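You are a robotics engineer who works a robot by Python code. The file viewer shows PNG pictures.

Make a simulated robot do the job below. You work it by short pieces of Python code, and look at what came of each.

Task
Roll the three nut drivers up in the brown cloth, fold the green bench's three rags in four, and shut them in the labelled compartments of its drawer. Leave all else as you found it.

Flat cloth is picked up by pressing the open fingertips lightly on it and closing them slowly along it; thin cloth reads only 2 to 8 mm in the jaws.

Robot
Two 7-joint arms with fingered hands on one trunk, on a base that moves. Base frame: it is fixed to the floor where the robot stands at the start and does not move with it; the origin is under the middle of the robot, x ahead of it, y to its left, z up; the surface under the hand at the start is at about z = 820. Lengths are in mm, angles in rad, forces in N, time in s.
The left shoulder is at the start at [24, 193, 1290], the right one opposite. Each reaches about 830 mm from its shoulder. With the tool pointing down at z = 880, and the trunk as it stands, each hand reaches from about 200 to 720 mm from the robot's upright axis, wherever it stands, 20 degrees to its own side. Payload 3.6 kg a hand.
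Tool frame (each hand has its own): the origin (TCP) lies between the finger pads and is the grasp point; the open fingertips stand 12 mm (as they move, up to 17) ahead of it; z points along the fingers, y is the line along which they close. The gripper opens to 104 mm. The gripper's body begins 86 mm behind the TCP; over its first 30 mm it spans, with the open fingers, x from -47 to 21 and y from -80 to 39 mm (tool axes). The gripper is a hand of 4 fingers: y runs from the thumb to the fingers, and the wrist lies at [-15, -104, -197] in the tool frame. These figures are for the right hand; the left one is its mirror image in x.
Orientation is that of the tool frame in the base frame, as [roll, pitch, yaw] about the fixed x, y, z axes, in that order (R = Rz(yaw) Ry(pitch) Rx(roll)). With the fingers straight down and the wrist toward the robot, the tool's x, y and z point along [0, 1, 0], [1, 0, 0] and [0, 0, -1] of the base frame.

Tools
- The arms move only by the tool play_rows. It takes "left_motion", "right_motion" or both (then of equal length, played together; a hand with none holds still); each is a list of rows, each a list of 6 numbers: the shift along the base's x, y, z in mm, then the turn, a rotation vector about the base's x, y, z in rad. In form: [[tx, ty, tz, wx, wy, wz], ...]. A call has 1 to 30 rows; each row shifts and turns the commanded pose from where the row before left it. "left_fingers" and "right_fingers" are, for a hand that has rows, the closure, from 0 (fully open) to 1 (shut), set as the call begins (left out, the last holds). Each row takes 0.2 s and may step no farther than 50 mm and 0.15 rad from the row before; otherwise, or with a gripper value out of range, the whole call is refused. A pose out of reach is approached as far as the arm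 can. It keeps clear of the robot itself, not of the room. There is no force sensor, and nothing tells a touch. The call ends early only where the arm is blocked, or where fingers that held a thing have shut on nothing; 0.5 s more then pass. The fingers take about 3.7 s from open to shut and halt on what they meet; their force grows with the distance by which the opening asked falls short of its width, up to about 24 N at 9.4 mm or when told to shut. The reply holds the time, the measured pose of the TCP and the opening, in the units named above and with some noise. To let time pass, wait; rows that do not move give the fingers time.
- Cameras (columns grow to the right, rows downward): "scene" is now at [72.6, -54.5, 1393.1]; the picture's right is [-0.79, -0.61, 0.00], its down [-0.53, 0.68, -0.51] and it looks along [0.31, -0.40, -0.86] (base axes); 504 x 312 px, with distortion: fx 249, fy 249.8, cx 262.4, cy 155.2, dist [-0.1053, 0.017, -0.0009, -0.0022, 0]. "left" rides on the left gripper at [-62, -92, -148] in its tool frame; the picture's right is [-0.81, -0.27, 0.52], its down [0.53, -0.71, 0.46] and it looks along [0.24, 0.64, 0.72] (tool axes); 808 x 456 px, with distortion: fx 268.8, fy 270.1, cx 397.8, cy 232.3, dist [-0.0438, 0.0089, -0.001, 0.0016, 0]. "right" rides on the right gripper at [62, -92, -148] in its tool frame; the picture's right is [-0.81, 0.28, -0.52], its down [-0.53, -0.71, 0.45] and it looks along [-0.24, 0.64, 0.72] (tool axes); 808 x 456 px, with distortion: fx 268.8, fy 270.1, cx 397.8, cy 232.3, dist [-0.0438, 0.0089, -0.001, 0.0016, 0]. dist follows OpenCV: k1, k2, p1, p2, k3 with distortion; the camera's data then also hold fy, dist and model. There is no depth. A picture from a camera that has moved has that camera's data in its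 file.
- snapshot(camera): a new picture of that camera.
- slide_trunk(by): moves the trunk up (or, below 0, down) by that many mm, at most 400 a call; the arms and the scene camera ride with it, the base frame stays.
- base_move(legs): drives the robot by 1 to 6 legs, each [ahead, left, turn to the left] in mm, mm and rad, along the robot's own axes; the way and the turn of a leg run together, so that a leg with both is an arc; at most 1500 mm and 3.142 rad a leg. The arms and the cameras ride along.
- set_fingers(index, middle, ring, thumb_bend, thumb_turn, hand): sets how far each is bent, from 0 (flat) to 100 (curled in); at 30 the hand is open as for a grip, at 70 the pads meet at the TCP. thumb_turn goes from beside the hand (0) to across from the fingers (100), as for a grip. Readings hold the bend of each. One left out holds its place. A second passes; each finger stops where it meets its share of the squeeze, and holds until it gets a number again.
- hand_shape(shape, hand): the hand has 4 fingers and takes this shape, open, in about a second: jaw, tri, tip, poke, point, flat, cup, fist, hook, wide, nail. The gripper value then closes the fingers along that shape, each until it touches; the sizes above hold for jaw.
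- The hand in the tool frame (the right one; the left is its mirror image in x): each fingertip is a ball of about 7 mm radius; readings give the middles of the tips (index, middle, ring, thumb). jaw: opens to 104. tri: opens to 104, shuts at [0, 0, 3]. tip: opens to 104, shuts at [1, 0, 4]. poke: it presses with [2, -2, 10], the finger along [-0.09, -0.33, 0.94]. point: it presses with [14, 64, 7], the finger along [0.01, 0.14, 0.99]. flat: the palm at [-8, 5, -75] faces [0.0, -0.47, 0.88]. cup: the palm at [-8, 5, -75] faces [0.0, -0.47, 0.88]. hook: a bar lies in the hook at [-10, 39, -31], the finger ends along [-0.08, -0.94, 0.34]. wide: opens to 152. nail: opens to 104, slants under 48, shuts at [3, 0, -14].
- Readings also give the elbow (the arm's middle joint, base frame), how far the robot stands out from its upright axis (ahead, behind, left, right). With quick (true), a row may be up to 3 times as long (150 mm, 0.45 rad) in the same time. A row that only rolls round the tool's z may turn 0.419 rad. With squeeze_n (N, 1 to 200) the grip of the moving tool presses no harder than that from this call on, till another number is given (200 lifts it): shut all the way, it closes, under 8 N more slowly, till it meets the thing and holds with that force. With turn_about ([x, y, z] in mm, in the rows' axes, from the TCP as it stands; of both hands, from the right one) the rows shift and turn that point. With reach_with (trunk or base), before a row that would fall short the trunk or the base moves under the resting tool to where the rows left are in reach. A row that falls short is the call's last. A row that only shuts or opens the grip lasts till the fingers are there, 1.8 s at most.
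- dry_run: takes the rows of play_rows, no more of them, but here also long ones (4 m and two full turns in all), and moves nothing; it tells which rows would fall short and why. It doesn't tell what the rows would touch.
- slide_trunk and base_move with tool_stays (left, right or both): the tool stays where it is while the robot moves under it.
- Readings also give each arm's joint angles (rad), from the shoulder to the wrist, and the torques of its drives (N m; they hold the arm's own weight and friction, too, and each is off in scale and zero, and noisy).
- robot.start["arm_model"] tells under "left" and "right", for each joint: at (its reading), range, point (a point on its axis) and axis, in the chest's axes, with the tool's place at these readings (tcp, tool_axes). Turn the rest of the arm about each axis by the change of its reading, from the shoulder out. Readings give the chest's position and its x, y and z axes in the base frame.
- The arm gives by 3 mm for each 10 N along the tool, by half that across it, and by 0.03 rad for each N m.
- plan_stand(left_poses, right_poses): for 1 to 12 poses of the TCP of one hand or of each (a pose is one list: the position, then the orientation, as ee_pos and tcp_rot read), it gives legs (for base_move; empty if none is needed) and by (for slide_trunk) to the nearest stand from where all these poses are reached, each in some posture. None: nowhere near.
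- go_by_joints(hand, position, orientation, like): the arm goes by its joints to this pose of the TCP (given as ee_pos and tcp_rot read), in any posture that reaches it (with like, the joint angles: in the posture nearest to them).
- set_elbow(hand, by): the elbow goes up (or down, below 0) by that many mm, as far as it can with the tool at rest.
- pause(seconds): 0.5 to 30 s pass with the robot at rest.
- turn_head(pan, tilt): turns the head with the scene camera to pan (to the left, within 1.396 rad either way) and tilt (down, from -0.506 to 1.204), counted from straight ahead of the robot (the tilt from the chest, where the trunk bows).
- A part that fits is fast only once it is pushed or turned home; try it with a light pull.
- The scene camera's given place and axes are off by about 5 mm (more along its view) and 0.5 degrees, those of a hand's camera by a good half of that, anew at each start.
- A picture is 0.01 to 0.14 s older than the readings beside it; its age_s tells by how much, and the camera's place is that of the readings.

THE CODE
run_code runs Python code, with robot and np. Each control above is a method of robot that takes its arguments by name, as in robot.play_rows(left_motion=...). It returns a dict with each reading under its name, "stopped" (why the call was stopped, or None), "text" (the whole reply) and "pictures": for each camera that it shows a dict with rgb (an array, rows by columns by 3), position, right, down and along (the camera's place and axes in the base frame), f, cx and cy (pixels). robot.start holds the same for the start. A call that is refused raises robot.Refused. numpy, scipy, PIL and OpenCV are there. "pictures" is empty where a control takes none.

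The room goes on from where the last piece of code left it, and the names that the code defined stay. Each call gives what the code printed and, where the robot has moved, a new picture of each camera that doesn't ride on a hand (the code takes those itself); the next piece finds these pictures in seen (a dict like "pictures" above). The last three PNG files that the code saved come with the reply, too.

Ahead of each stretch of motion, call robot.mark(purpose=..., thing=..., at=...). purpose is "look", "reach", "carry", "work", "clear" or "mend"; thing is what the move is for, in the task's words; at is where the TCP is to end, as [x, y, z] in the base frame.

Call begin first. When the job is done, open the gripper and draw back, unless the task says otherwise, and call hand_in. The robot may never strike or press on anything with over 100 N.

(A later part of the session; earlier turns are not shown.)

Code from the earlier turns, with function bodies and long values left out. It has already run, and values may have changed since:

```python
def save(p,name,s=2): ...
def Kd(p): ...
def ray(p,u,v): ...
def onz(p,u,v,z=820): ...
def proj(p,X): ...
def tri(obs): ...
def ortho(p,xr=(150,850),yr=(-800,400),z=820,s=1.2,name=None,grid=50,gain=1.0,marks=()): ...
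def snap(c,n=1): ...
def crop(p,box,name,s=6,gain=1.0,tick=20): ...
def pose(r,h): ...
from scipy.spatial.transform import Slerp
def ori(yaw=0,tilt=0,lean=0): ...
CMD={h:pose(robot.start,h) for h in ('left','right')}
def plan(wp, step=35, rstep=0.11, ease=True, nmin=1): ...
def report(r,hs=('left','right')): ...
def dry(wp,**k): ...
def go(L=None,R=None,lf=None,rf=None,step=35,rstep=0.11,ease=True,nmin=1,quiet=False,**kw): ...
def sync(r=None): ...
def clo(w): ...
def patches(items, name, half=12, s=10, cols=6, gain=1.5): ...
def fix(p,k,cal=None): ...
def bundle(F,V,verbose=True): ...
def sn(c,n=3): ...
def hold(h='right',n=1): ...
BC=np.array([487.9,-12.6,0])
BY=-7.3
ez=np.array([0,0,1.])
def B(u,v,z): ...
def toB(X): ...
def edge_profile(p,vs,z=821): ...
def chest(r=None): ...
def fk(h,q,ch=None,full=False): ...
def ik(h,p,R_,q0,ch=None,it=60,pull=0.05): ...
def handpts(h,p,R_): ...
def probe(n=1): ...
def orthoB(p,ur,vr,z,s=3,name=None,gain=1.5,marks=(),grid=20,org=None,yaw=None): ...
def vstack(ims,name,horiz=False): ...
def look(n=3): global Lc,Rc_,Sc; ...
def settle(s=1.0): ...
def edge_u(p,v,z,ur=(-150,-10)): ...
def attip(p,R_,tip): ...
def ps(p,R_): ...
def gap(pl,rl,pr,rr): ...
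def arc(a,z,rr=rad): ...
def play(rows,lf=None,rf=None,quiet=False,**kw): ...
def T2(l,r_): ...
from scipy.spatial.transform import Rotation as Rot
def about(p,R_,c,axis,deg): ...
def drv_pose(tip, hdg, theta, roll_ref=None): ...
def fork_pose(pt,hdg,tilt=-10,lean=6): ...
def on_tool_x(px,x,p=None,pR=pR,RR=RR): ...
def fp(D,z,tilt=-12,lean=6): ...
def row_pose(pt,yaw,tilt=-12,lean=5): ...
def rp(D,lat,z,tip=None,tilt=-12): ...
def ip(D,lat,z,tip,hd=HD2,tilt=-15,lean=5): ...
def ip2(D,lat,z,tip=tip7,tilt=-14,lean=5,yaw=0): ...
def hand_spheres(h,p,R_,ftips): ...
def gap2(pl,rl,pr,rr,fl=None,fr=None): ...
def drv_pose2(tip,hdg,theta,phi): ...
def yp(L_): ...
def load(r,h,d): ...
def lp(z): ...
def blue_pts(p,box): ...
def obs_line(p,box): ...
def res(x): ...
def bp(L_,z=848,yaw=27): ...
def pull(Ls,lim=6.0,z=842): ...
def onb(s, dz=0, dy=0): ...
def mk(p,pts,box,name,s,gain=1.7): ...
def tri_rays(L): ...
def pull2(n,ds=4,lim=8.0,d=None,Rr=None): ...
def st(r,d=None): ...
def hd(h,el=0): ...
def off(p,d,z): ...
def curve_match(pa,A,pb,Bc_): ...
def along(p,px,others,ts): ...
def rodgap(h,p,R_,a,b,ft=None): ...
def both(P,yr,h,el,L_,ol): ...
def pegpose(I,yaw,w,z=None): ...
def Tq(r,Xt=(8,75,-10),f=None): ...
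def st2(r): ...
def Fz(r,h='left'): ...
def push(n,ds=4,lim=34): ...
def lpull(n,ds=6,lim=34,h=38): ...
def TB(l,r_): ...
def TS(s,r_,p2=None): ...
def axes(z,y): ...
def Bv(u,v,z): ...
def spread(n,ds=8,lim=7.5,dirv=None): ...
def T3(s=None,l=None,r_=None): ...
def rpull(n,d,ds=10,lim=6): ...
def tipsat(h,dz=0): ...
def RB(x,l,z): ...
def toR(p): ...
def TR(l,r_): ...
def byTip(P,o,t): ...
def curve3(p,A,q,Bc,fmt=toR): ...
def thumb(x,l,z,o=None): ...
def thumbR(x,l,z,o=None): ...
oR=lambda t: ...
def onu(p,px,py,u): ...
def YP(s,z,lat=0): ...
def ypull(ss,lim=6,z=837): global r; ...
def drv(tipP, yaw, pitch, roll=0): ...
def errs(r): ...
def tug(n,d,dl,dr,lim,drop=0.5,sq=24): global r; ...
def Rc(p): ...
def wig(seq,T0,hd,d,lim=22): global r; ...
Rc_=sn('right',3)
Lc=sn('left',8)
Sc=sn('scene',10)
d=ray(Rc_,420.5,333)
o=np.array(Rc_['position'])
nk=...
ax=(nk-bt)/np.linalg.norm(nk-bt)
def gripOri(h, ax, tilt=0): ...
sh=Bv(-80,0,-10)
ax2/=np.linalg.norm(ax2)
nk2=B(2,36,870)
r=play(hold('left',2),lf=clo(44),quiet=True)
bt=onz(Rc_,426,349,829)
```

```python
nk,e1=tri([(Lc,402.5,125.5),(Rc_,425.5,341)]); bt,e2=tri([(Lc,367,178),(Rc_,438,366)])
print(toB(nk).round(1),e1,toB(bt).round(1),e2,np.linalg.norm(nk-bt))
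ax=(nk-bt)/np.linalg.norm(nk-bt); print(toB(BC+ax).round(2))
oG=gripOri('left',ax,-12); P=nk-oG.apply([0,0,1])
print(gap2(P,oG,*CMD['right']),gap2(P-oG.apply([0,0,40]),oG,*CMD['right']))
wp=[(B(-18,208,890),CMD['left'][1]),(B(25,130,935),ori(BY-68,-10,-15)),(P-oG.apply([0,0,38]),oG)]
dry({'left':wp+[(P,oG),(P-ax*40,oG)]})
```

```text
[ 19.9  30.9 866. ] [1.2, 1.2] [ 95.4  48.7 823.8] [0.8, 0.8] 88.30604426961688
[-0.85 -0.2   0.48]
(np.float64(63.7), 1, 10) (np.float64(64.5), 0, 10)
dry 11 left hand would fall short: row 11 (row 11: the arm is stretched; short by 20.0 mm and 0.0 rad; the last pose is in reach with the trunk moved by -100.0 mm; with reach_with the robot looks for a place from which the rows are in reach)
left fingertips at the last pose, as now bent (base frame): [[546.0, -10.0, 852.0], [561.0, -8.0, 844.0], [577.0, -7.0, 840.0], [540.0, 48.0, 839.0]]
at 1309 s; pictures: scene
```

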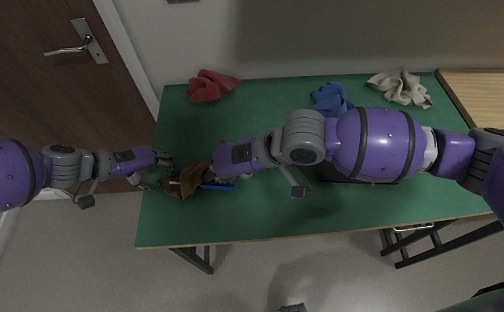

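```python
robot.mark(purpose='mend',thing='red nut driver',at=P.tolist())
r=go(L=wp,lf=clo(46),step=30,quiet=True); print(r['stopped'],[e.round(1) for e in errs(r)])
look(5)
nk_=nk.copy()
mk(Lc,[nk,bt]+tipsat('left'),(300,120,620,400),'a.png',4); mk(Rc_,[nk,bt]+tipsat('left'),(330,240,530,420),'b.png',5)
```

```text
None [array([-0.7,  0.3,  0.2]), array([0. , 0.1, 0.3])]
at 1312 s; pictures: scene, a.png, b.png
```

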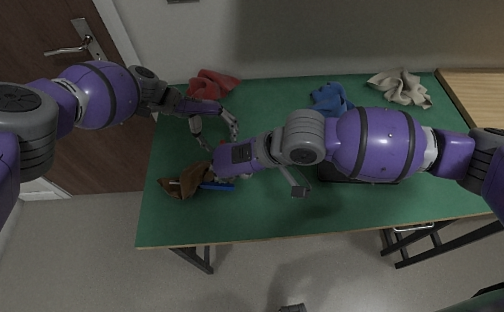

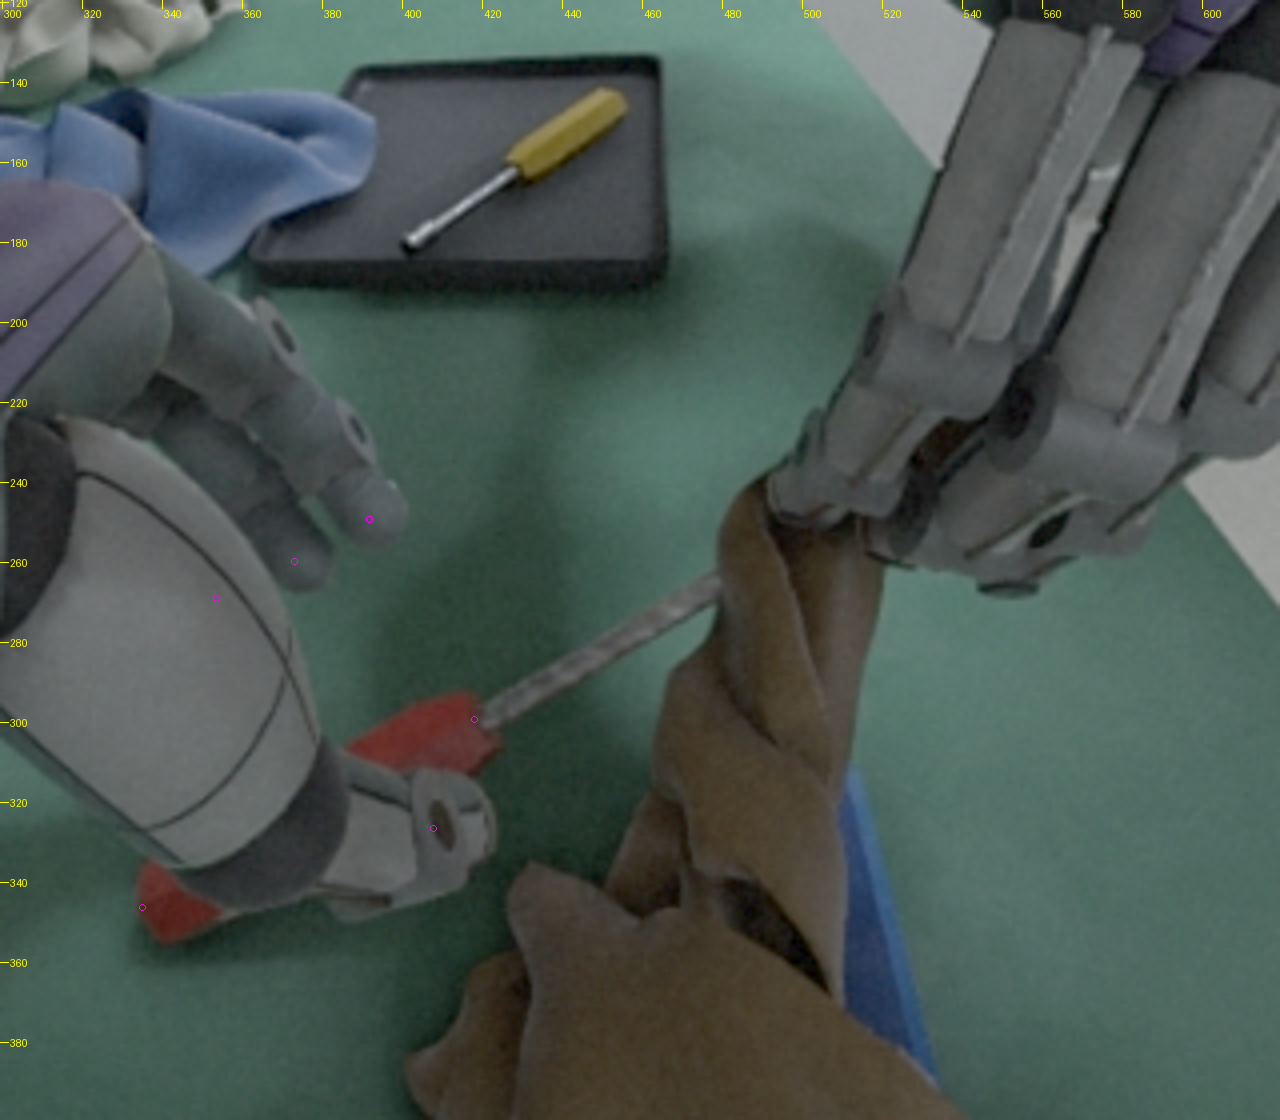

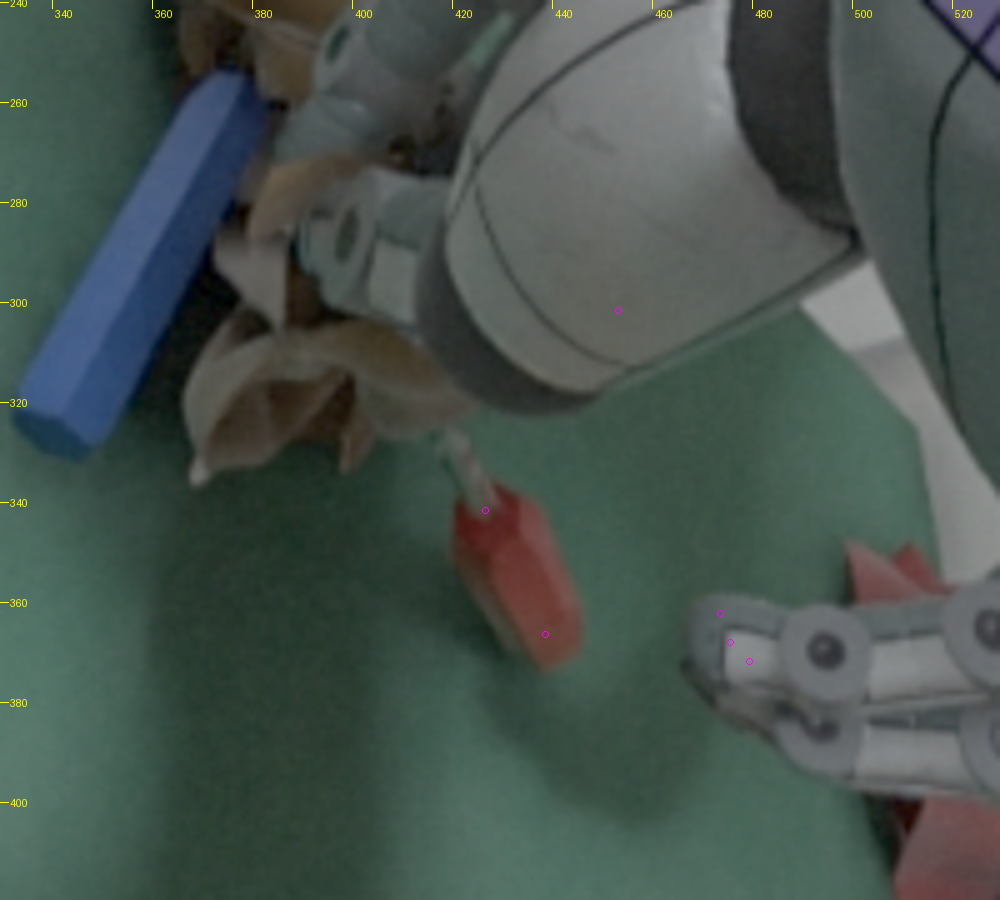

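```python
nk,e1=tri([(Lc,419.5,300),(Rc_,426,340.5)]); print(toB(nk).round(1),e1)
nk=(nk+nk_)/2
for z in (850,865,880): print(toB(onz(Lc,430,340,z)).round(),toB(onz(Lc,465,290,z)).round())
P=nk+ax*7-oG.apply([0,0,1.5])
print('thumb at',toB(P+oG.apply([0,-24,3])).round())
r=go(L=[(P,oG)],lf=clo(36),step=10,quiet=True); print(r['stopped'],[e.round(1) for e in errs(r)])
r=play(hold('left',5),lf=1,squeeze_n=7,quiet=True); print(r['left_gripper_width'],r['left_bend'],r['left_fingertips'])
look(4)
mk(Lc,[nk,bt],(300,120,620,400),'a.png',4); mk(Rc_,[nk,bt],(330,240,530,420),'b.png',5)
```

```text
[ 18.9  31.5 866. ] [0.1, 0.1]
[ 12.  57. 850.] [-20.  10. 850.]
[ 12.  65. 865.] [-18.  22. 865.]
[ 11.  73. 880.] [-16.  34. 880.]
thumb at [  5.  52. 864.]
None [array([-0.5,  0.7,  0.1]), array([-0.1, -0. , -0. ])]
5.0 [71.0, 69.0, 68.0, 66.0, 100.0] [[-5.2, 4.2, 2.3], [10.8, 8.1, 4.3], [27.9, 9.7, -0.4], [-0.8, -11.7, 2.7]]
at 1316 s; pictures: scene, a.png, b.png
```

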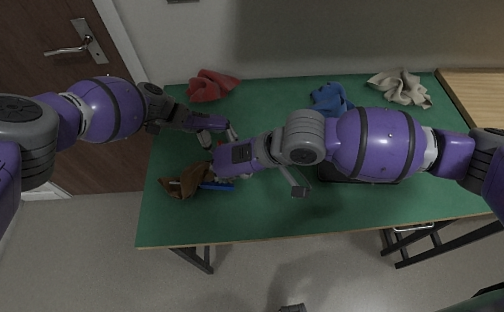

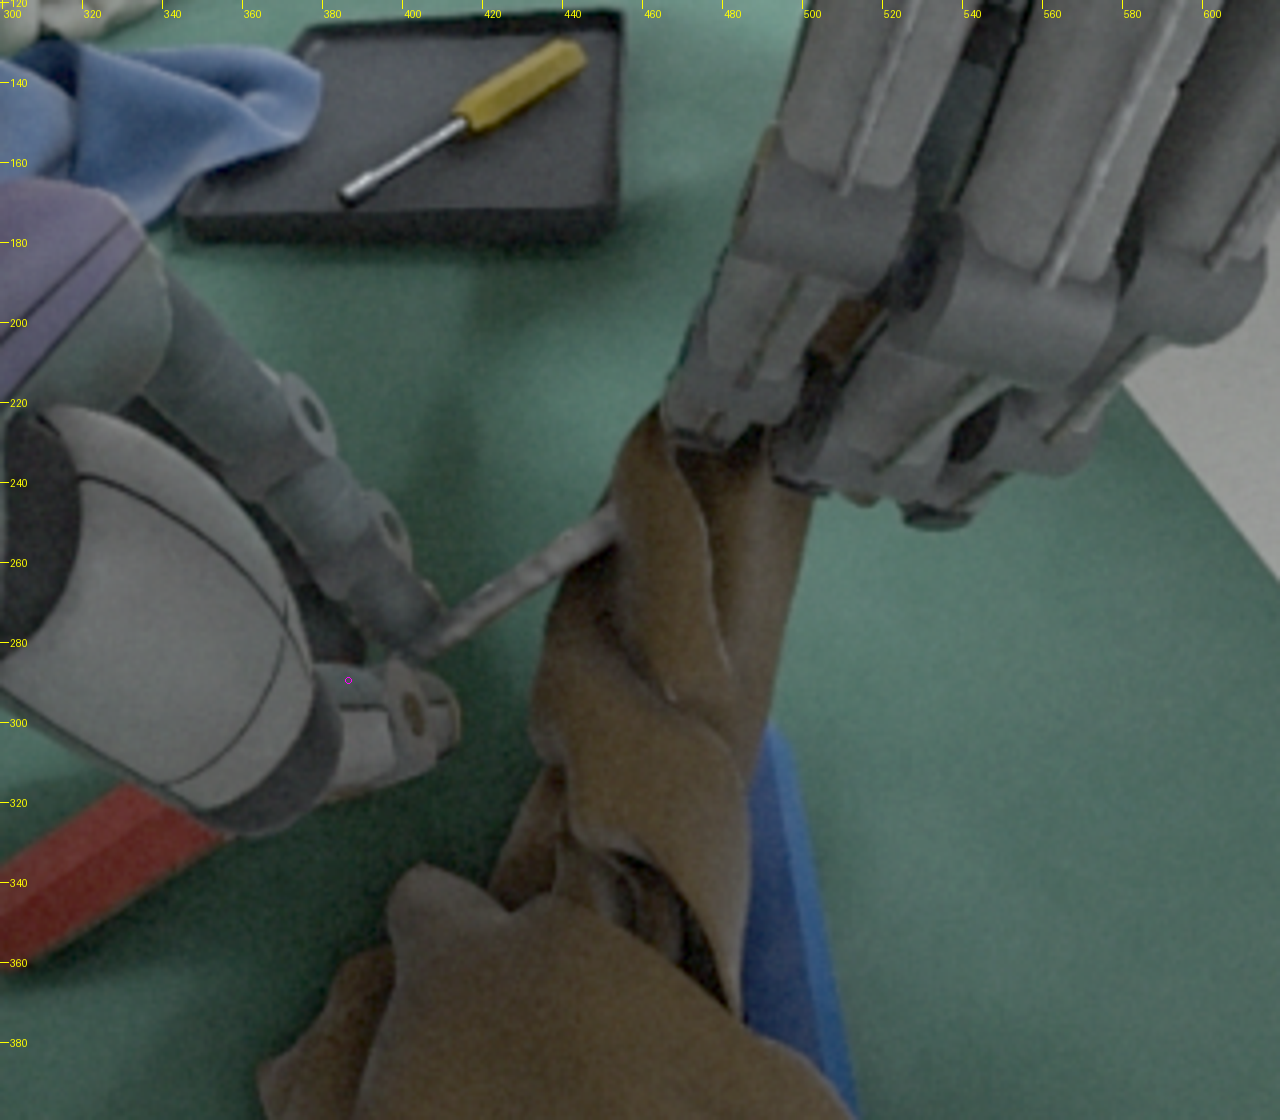

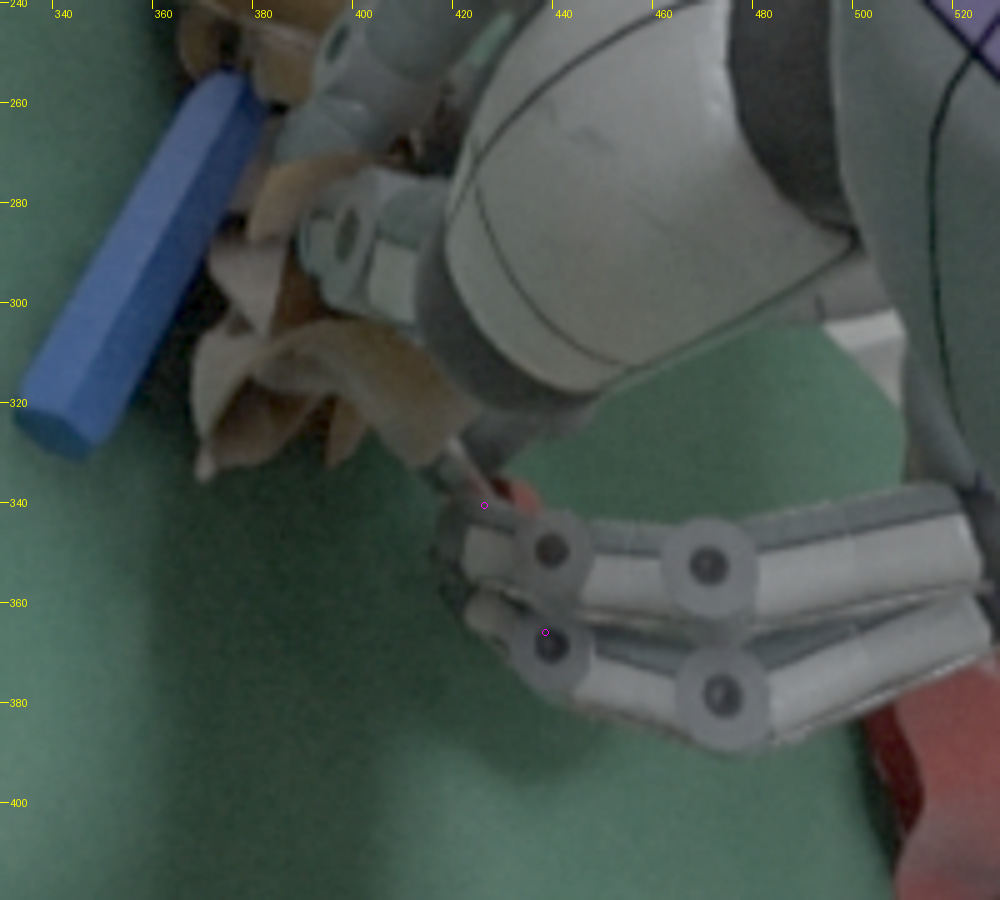

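```python
robot.mark(purpose='mend',thing='red nut driver (draw it out of the cloth)',at=(CMD['right'][0]+ax*60).tolist())
r=go(L=[(CMD['left'][0]+ax*3+ez*2,CMD['left'][1])],R=[(CMD['right'][0]+ax*12+Bv(0,-5,2),CMD['right'][1])],lf=1,squeeze_n=24,step=6,quiet=True)
print(r['stopped'],r['left_bend'],r['left_gripper_width'],[e.round(1) for e in errs(r)])
tug(7,-ax,0,7,22)
look(4)
crop(Lc,(300,120,680,400),'a.png',4,1.8); crop(Rc_,(330,240,530,420),'b.png',5,1.8)
```

```text
None [71.0, 72.0, 70.0, 69.0, 100.0] 2.2 [array([-0.5,  0.4, -0.4]), array([ 0.2, -0.1, -0.3])]
0 e 0.9 1.7 [69.0, 70.0, 71.0, 70.0] [70.0, 72.0, 71.0, 72.0] None
1 e 1.6 1.7 [69.0, 70.0, 70.0, 70.0] [71.0, 72.0, 71.0, 71.0] None
2 e 4.0 1.4 [69.0, 70.0, 70.0, 70.0] [70.0, 72.0, 72.0, 71.0] None
3 e 6.1 0.8 [69.0, 69.0, 69.0, 70.0] [70.0, 72.0, 72.0, 71.0] None
4 e 7.7 0.0 [70.0, 67.0, 70.0, 73.0] [70.0, 72.0, 72.0, 71.0] None
5 e 10.3 0.0 [70.0, 66.0, 70.0, 73.0] [70.0, 72.0, 72.0, 71.0] None
6 e 9.9 0.0 [73.0, 62.0, 73.0, 74.0] [70.0, 72.0, 72.0, 71.0] None
at 1324 s; pictures: scene, a.png, b.png
```

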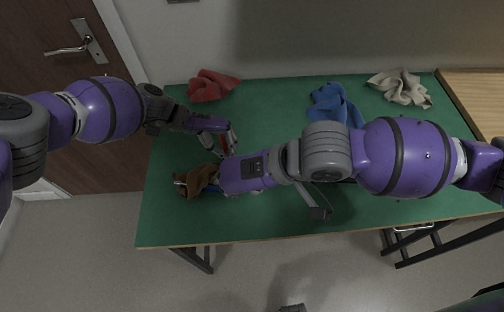

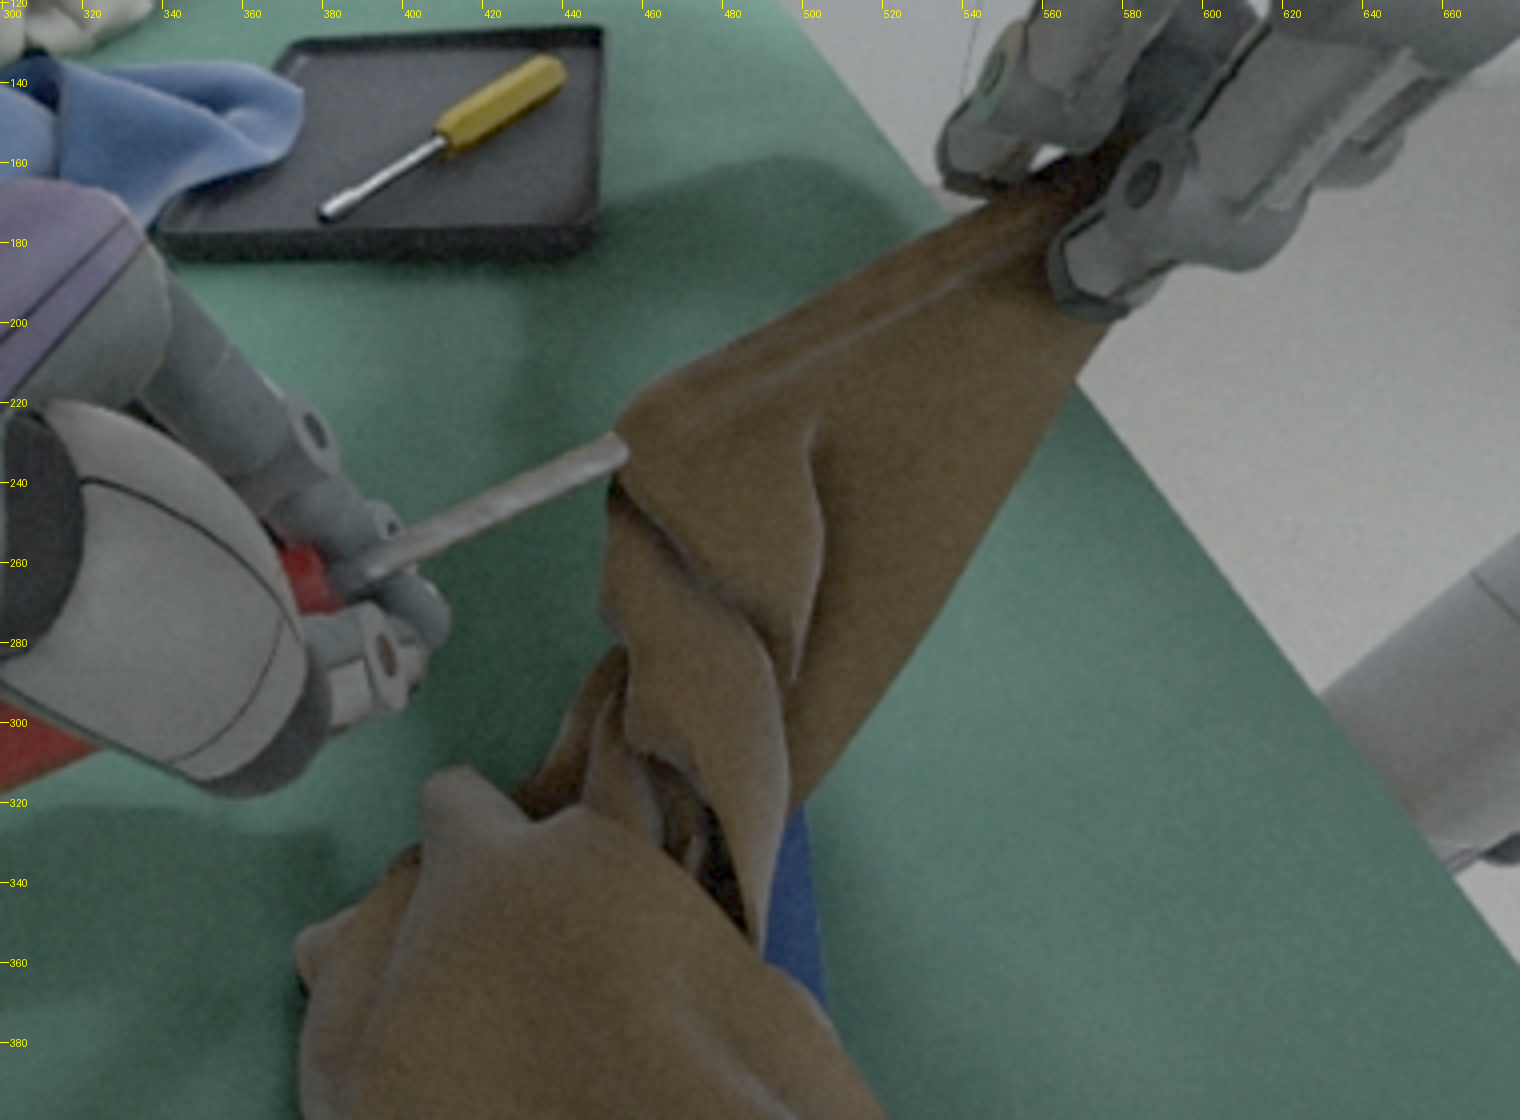

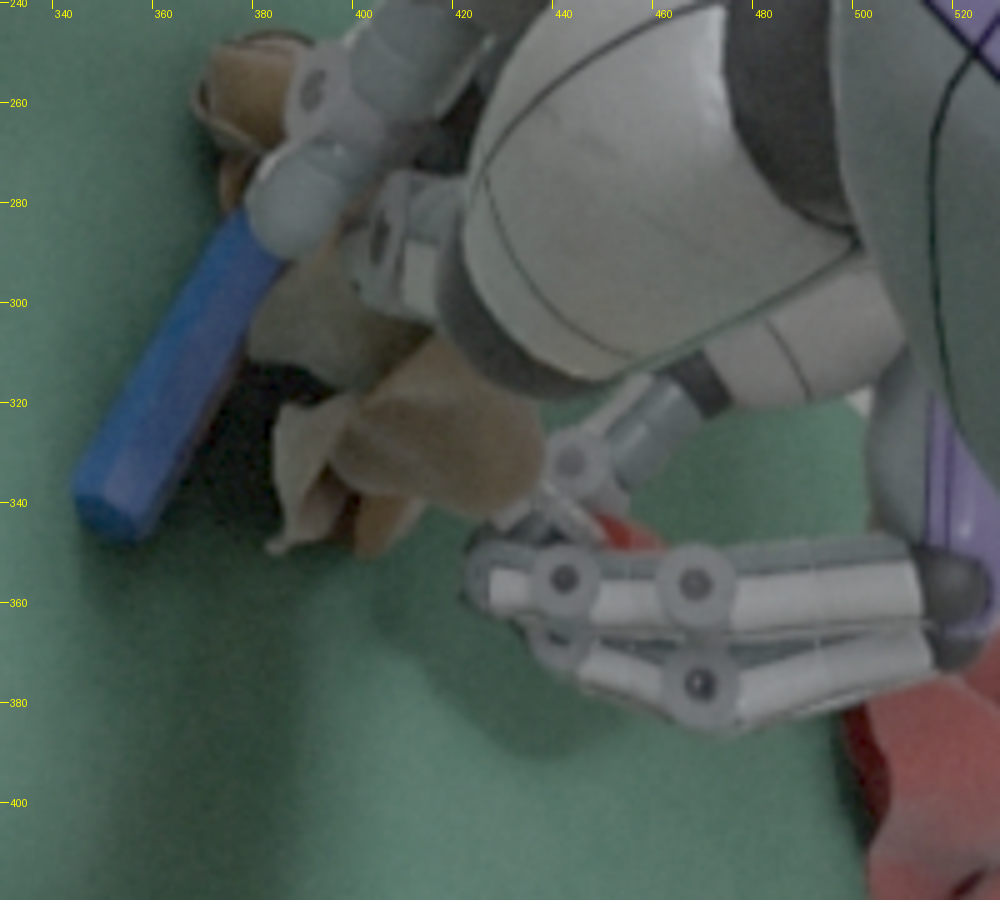

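```python
print(r['right_fingertips'],r['left_fingertips'])
crop(Lc,(500,60,760,260),'a.png',5,2.0); crop(Sc,(160,120,300,230),'c.png',8,1.9,10)
print(toB(CMD['right'][0]).round(),toB(CMD['left'][0]).round())
```

```text
[[7.8, -1.1, 1.6], [-13.1, 13.9, 8.1], [-26.8, -3.6, -2.0], [-7.7, 1.7, -0.7]] [[-5.7, 5.3, 4.0], [10.3, -0.8, 1.6], [26.5, 0.7, -2.5], [0.4, 0.0, 0.1]]
[-117.    3.  941.] [ 11.  30. 874.]
at 1324 s; pictures: a.png, c.png
```

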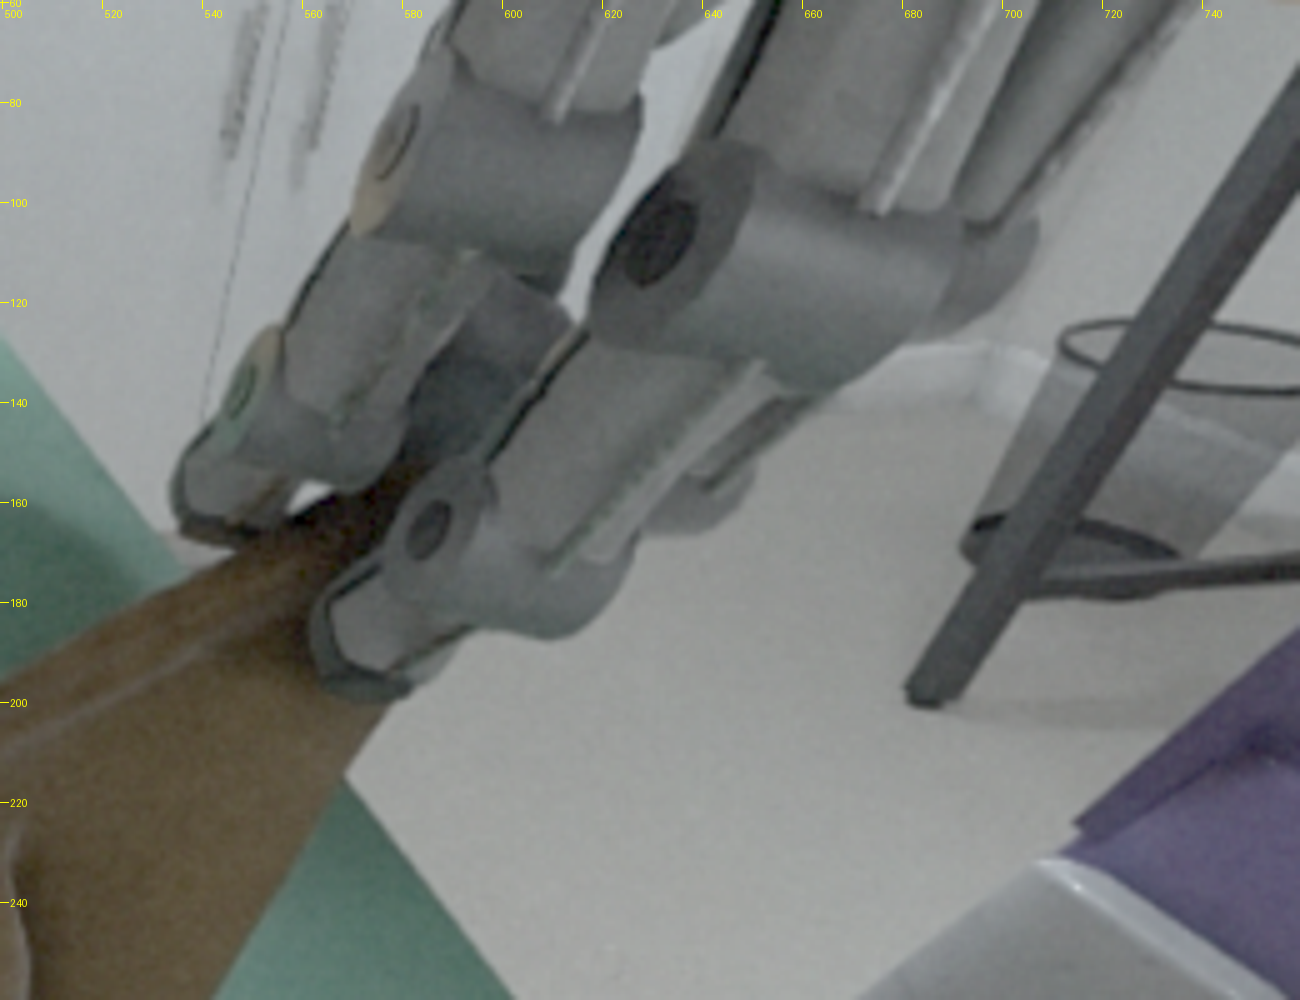

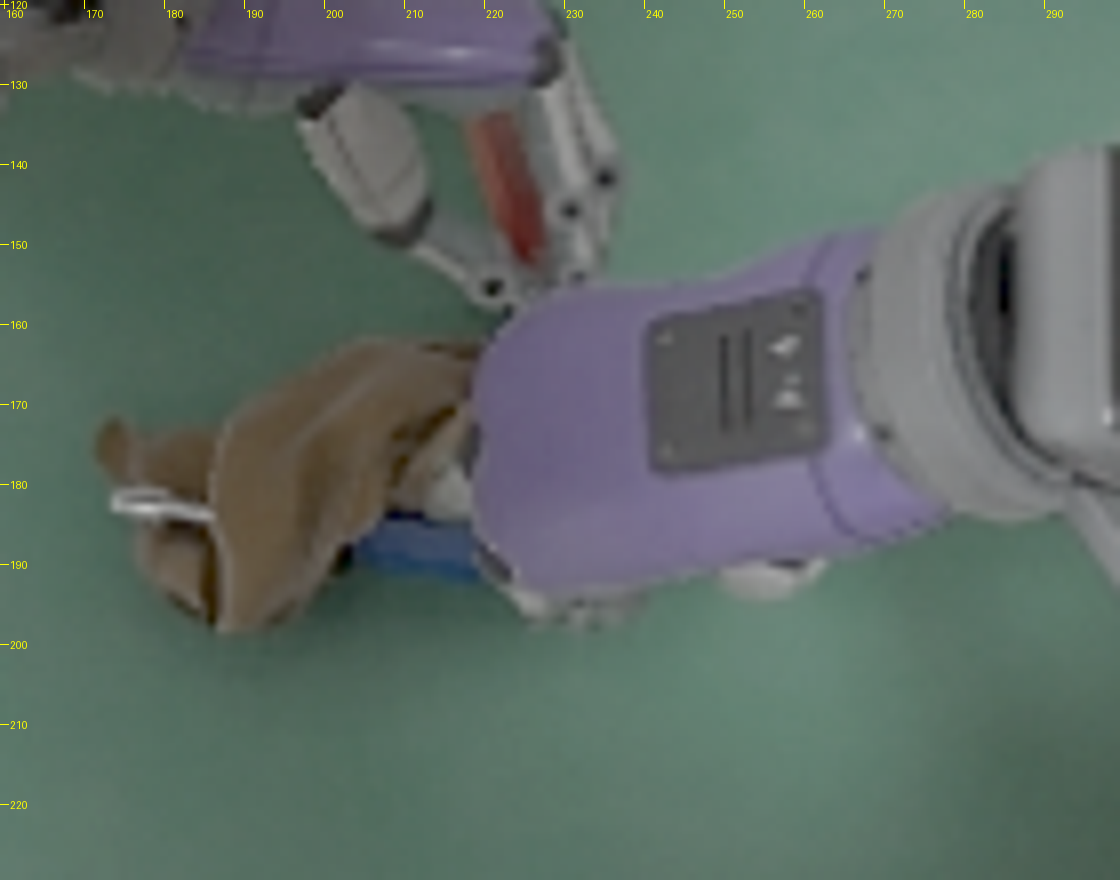

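```python
dry({'right':[(CMD['right'][0]+ax*50,CMD['right'][1])]})
tug(6,-ax,2,4,22,drop=0.7)
print(r['right_fingertips'],r['left_fingertips'])
look(4)
crop(Lc,(300,60,760,400),'a.png',3,1.8); crop(Rc_,(330,240,530,420),'b.png',5,1.8)
```

```text
dry 2 every row is in reach
right fingertips at the last pose, as now bent (base frame): [[320.0, 0.0, 962.0], [344.0, 13.0, 963.0], [353.0, -6.0, 974.0], [334.0, 1.0, 968.0]]
0 e 12.0 0.0 [73.0, 61.0, 73.0, 74.0] [70.0, 72.0, 72.0, 71.0] None
1 e 8.0 0.0 [76.0, 61.0, 73.0, 76.0] [70.0, 72.0, 72.0, 71.0] None
[[5.5, -11.4, -3.8], [-8.3, 14.1, 9.2], [-26.8, -3.6, -2.0], [-9.5, 7.0, -3.2]] [[-5.7, 5.3, 4.0], [10.3, -0.8, 1.6], [26.5, 0.7, -2.5], [0.4, 0.0, 0.1]]
at 1328 s; pictures: scene, a.png, b.png
```

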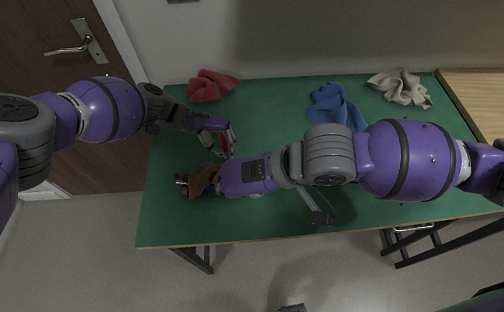

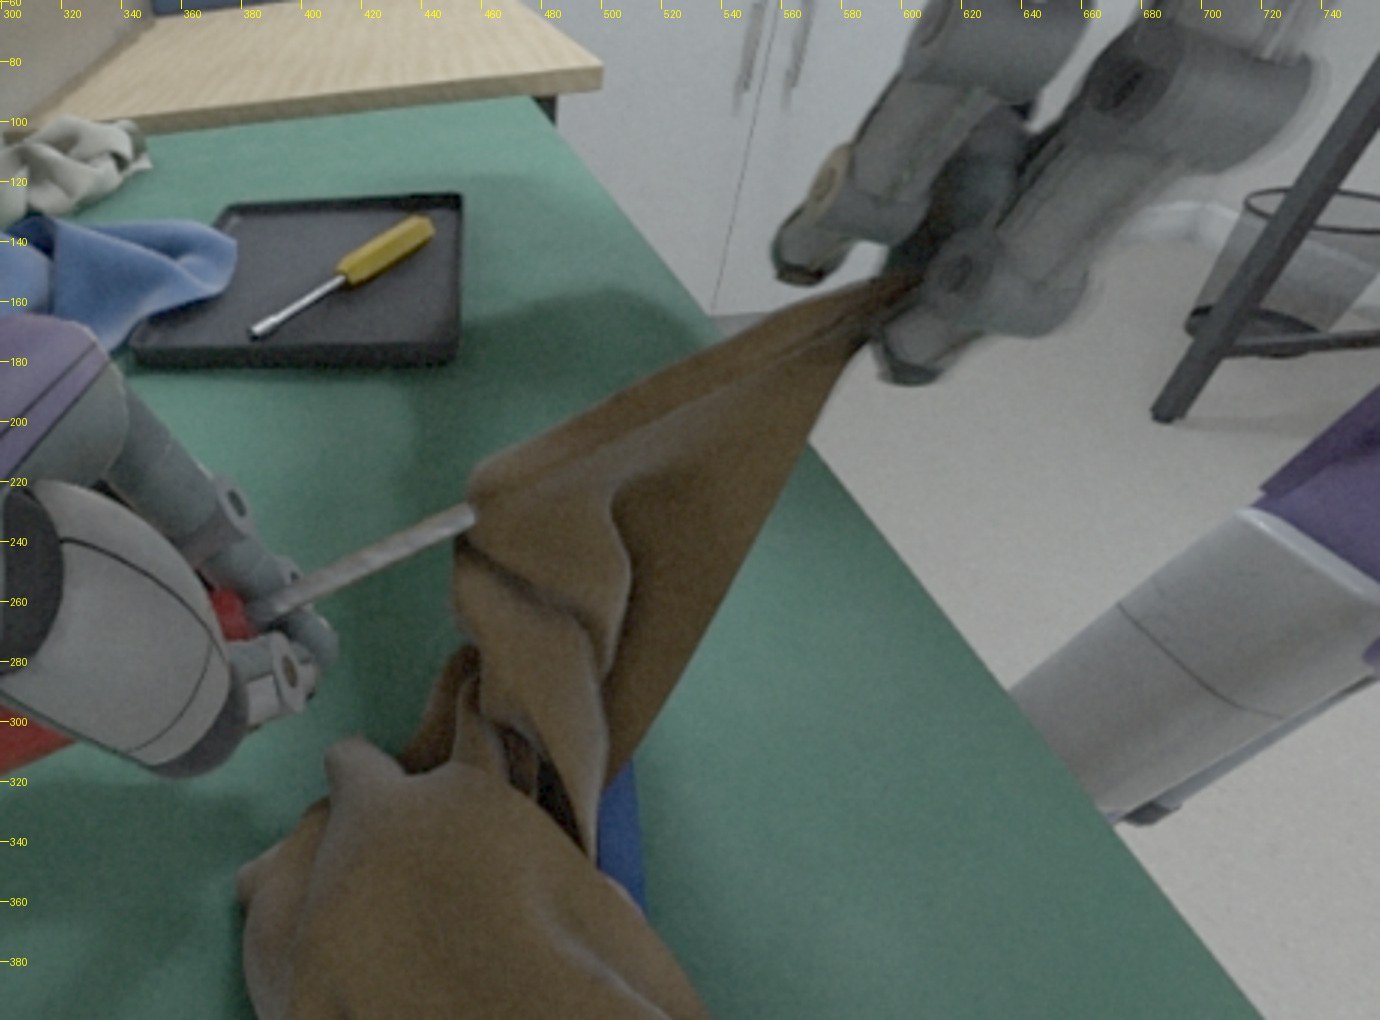

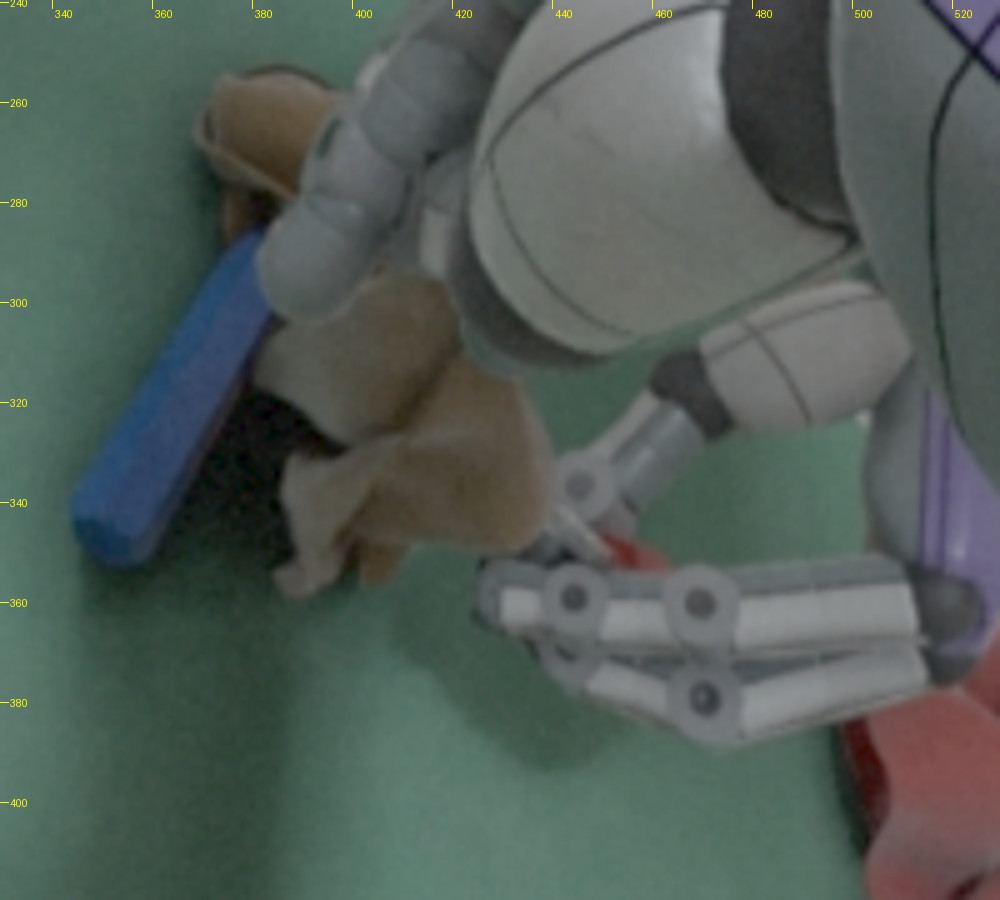

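```python
pz,e=tri([(Lc,458,232),(Rc_,438,341)]); print(toB(pz).round(),e)
pl,rl=pose(r,'left'); pT=rl.inv().apply(pz-pl); print('pierce in left tool',pT.round(1))
axN=Bv(np.cos(np.radians(250)),np.sin(np.radians(250)),0.0)
oL2=gripOri('left',axN,-10)
pz2=B(-35,62,948); PL2=pz2-oL2.apply(pT); print(toB(PL2).round())
for psi,ln in [(10,60),(10,-60),(25,60),(25,-60)]:
    o=ori(BY+psi,-10,ln); print(psi,ln,'z',toB(BC+o.apply([0,0,1])).round(2),'x',toB(BC+o.apply([1,0,0])).round(2),gap2(PL2,oL2,pz2-ez*36,o,fr=[[6,35,3],[-11,35,3],[-28,35,0],[0,-35,3]]))
```

```text
[-30.  14. 906.] [3.2, 3.2]
pierce in left tool [-54.9   8.   -6.8]
[-22. 116. 940.]
10 60 z [-0.06  0.87 -0.49] x [-0.23  0.47  0.85] (np.float64(27.5), 0, 0)
10 -60 z [ 0.24 -0.84 -0.49] x [ 0.06  0.52 -0.85] (np.float64(-23.0), 30, 24)
25 60 z [-0.29  0.82 -0.49] x [-0.35  0.39  0.85] (np.float64(19.3), 0, 0)
25 -60 z [ 0.44 -0.75 -0.49] x [-0.08  0.52 -0.85] (np.float64(-24.6), 30, 23)
at 1328 s; pictures: none, as the robot has not moved
```

```python
robot.mark(purpose='mend',thing='brown cloth (take a thicker hold under the socket)',at=B(-45,-25,925).tolist())
oR2=ori(BY+10,-10,60)
wR=[(B(-85,-50,950),ori(BY+65,-10,10)),(B(-55,-35,935),ori(BY+30,-10,45)),(B(-42,0,922),oR2)]
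wL=[(B(8,50,895),Slerp([0,1],Rot.concatenate([CMD['left'][1],oL2]))(0.25)),(B(-5,90,925),Slerp([0,1],Rot.concatenate([CMD['left'][1],oL2]))(0.7)),(PL2,oL2)]
r=go(R=[(CMD['right'][0]-ax*42-ez*8,CMD['right'][1])],step=16,quiet=True); print(r['stopped'],[e.round(1) for e in errs(r)])
dry({'left':wL,'right':wR+[]})
dry({'left':wL+[wL[-1]]*2,'right':wR+[(pz2-ez*36,oR2),(pz2+axN*80,ori(BY+5,-10,25))]})
for a,b in zip(wL,wR): print(gap2(*a,*b,fr=[[6,35,3],[-11,35,3],[-28,35,0],[0,-35,3]]))
```

```text
None [array([-0.2,  0.3,  0.1]), array([-1. ,  0.1,  0.2])]
dry 19 every row is in reach
left fingertips at the last pose, as now bent (base frame): [[477.0, 95.0, 936.0], [486.0, 116.0, 938.0], [495.0, 130.0, 941.0], [480.0, 106.0, 940.0]]
right fingertips at the last pose, as now bent (base frame): [[434.0, -7.0, 925.0], [459.0, -1.0, 918.0], [447.0, -22.0, 899.0], [455.0, -13.0, 918.0]]
dry 28 every row is in reach
left fingertips at the last pose, as now bent (base frame): [[476.0, 96.0, 937.0], [486.0, 115.0, 938.0], [495.0, 130.0, 941.0], [480.0, 106.0, 940.0]]
right fingertips at the last pose, as now bent (base frame): [[412.0, -14.0, 950.0], [438.0, -17.0, 942.0], [421.0, -42.0, 938.0], [431.0, -26.0, 949.0]]
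(np.float64(78.4), 2, 11)
(np.float64(79.1), 1, 0)
(np.float64(80.0), 1, 0)
at 1329 s; pictures: scene
```

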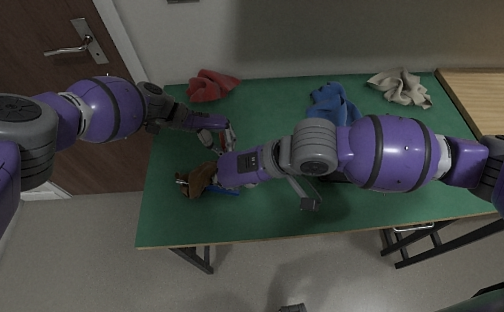

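```python
r=play(hold('right',1),rf=clo(60),quiet=True); print(r['stopped'],r['right_gripper_width'])
r=go(L=wL,R=wR,step=25,quiet=True); print(r['stopped'],r['left_bend'],[e.round(1) for e in errs(r)])
look(5)
crop(Lc,(300,100,700,456),'a.png',3,1.8); crop(Rc_,(230,120,560,456),'b.png',3,1.8); crop(Sc,(140,120,300,230),'c.png',7,1.9,10)
```

```text
None 61.9
None [70.0, 72.0, 73.0, 73.0, 100.0] [array([-0.7,  0.4,  0.2]), array([-1.2,  0.4,  0.7])]
at 1336 s; pictures: scene, a.png, b.png, c.png
```

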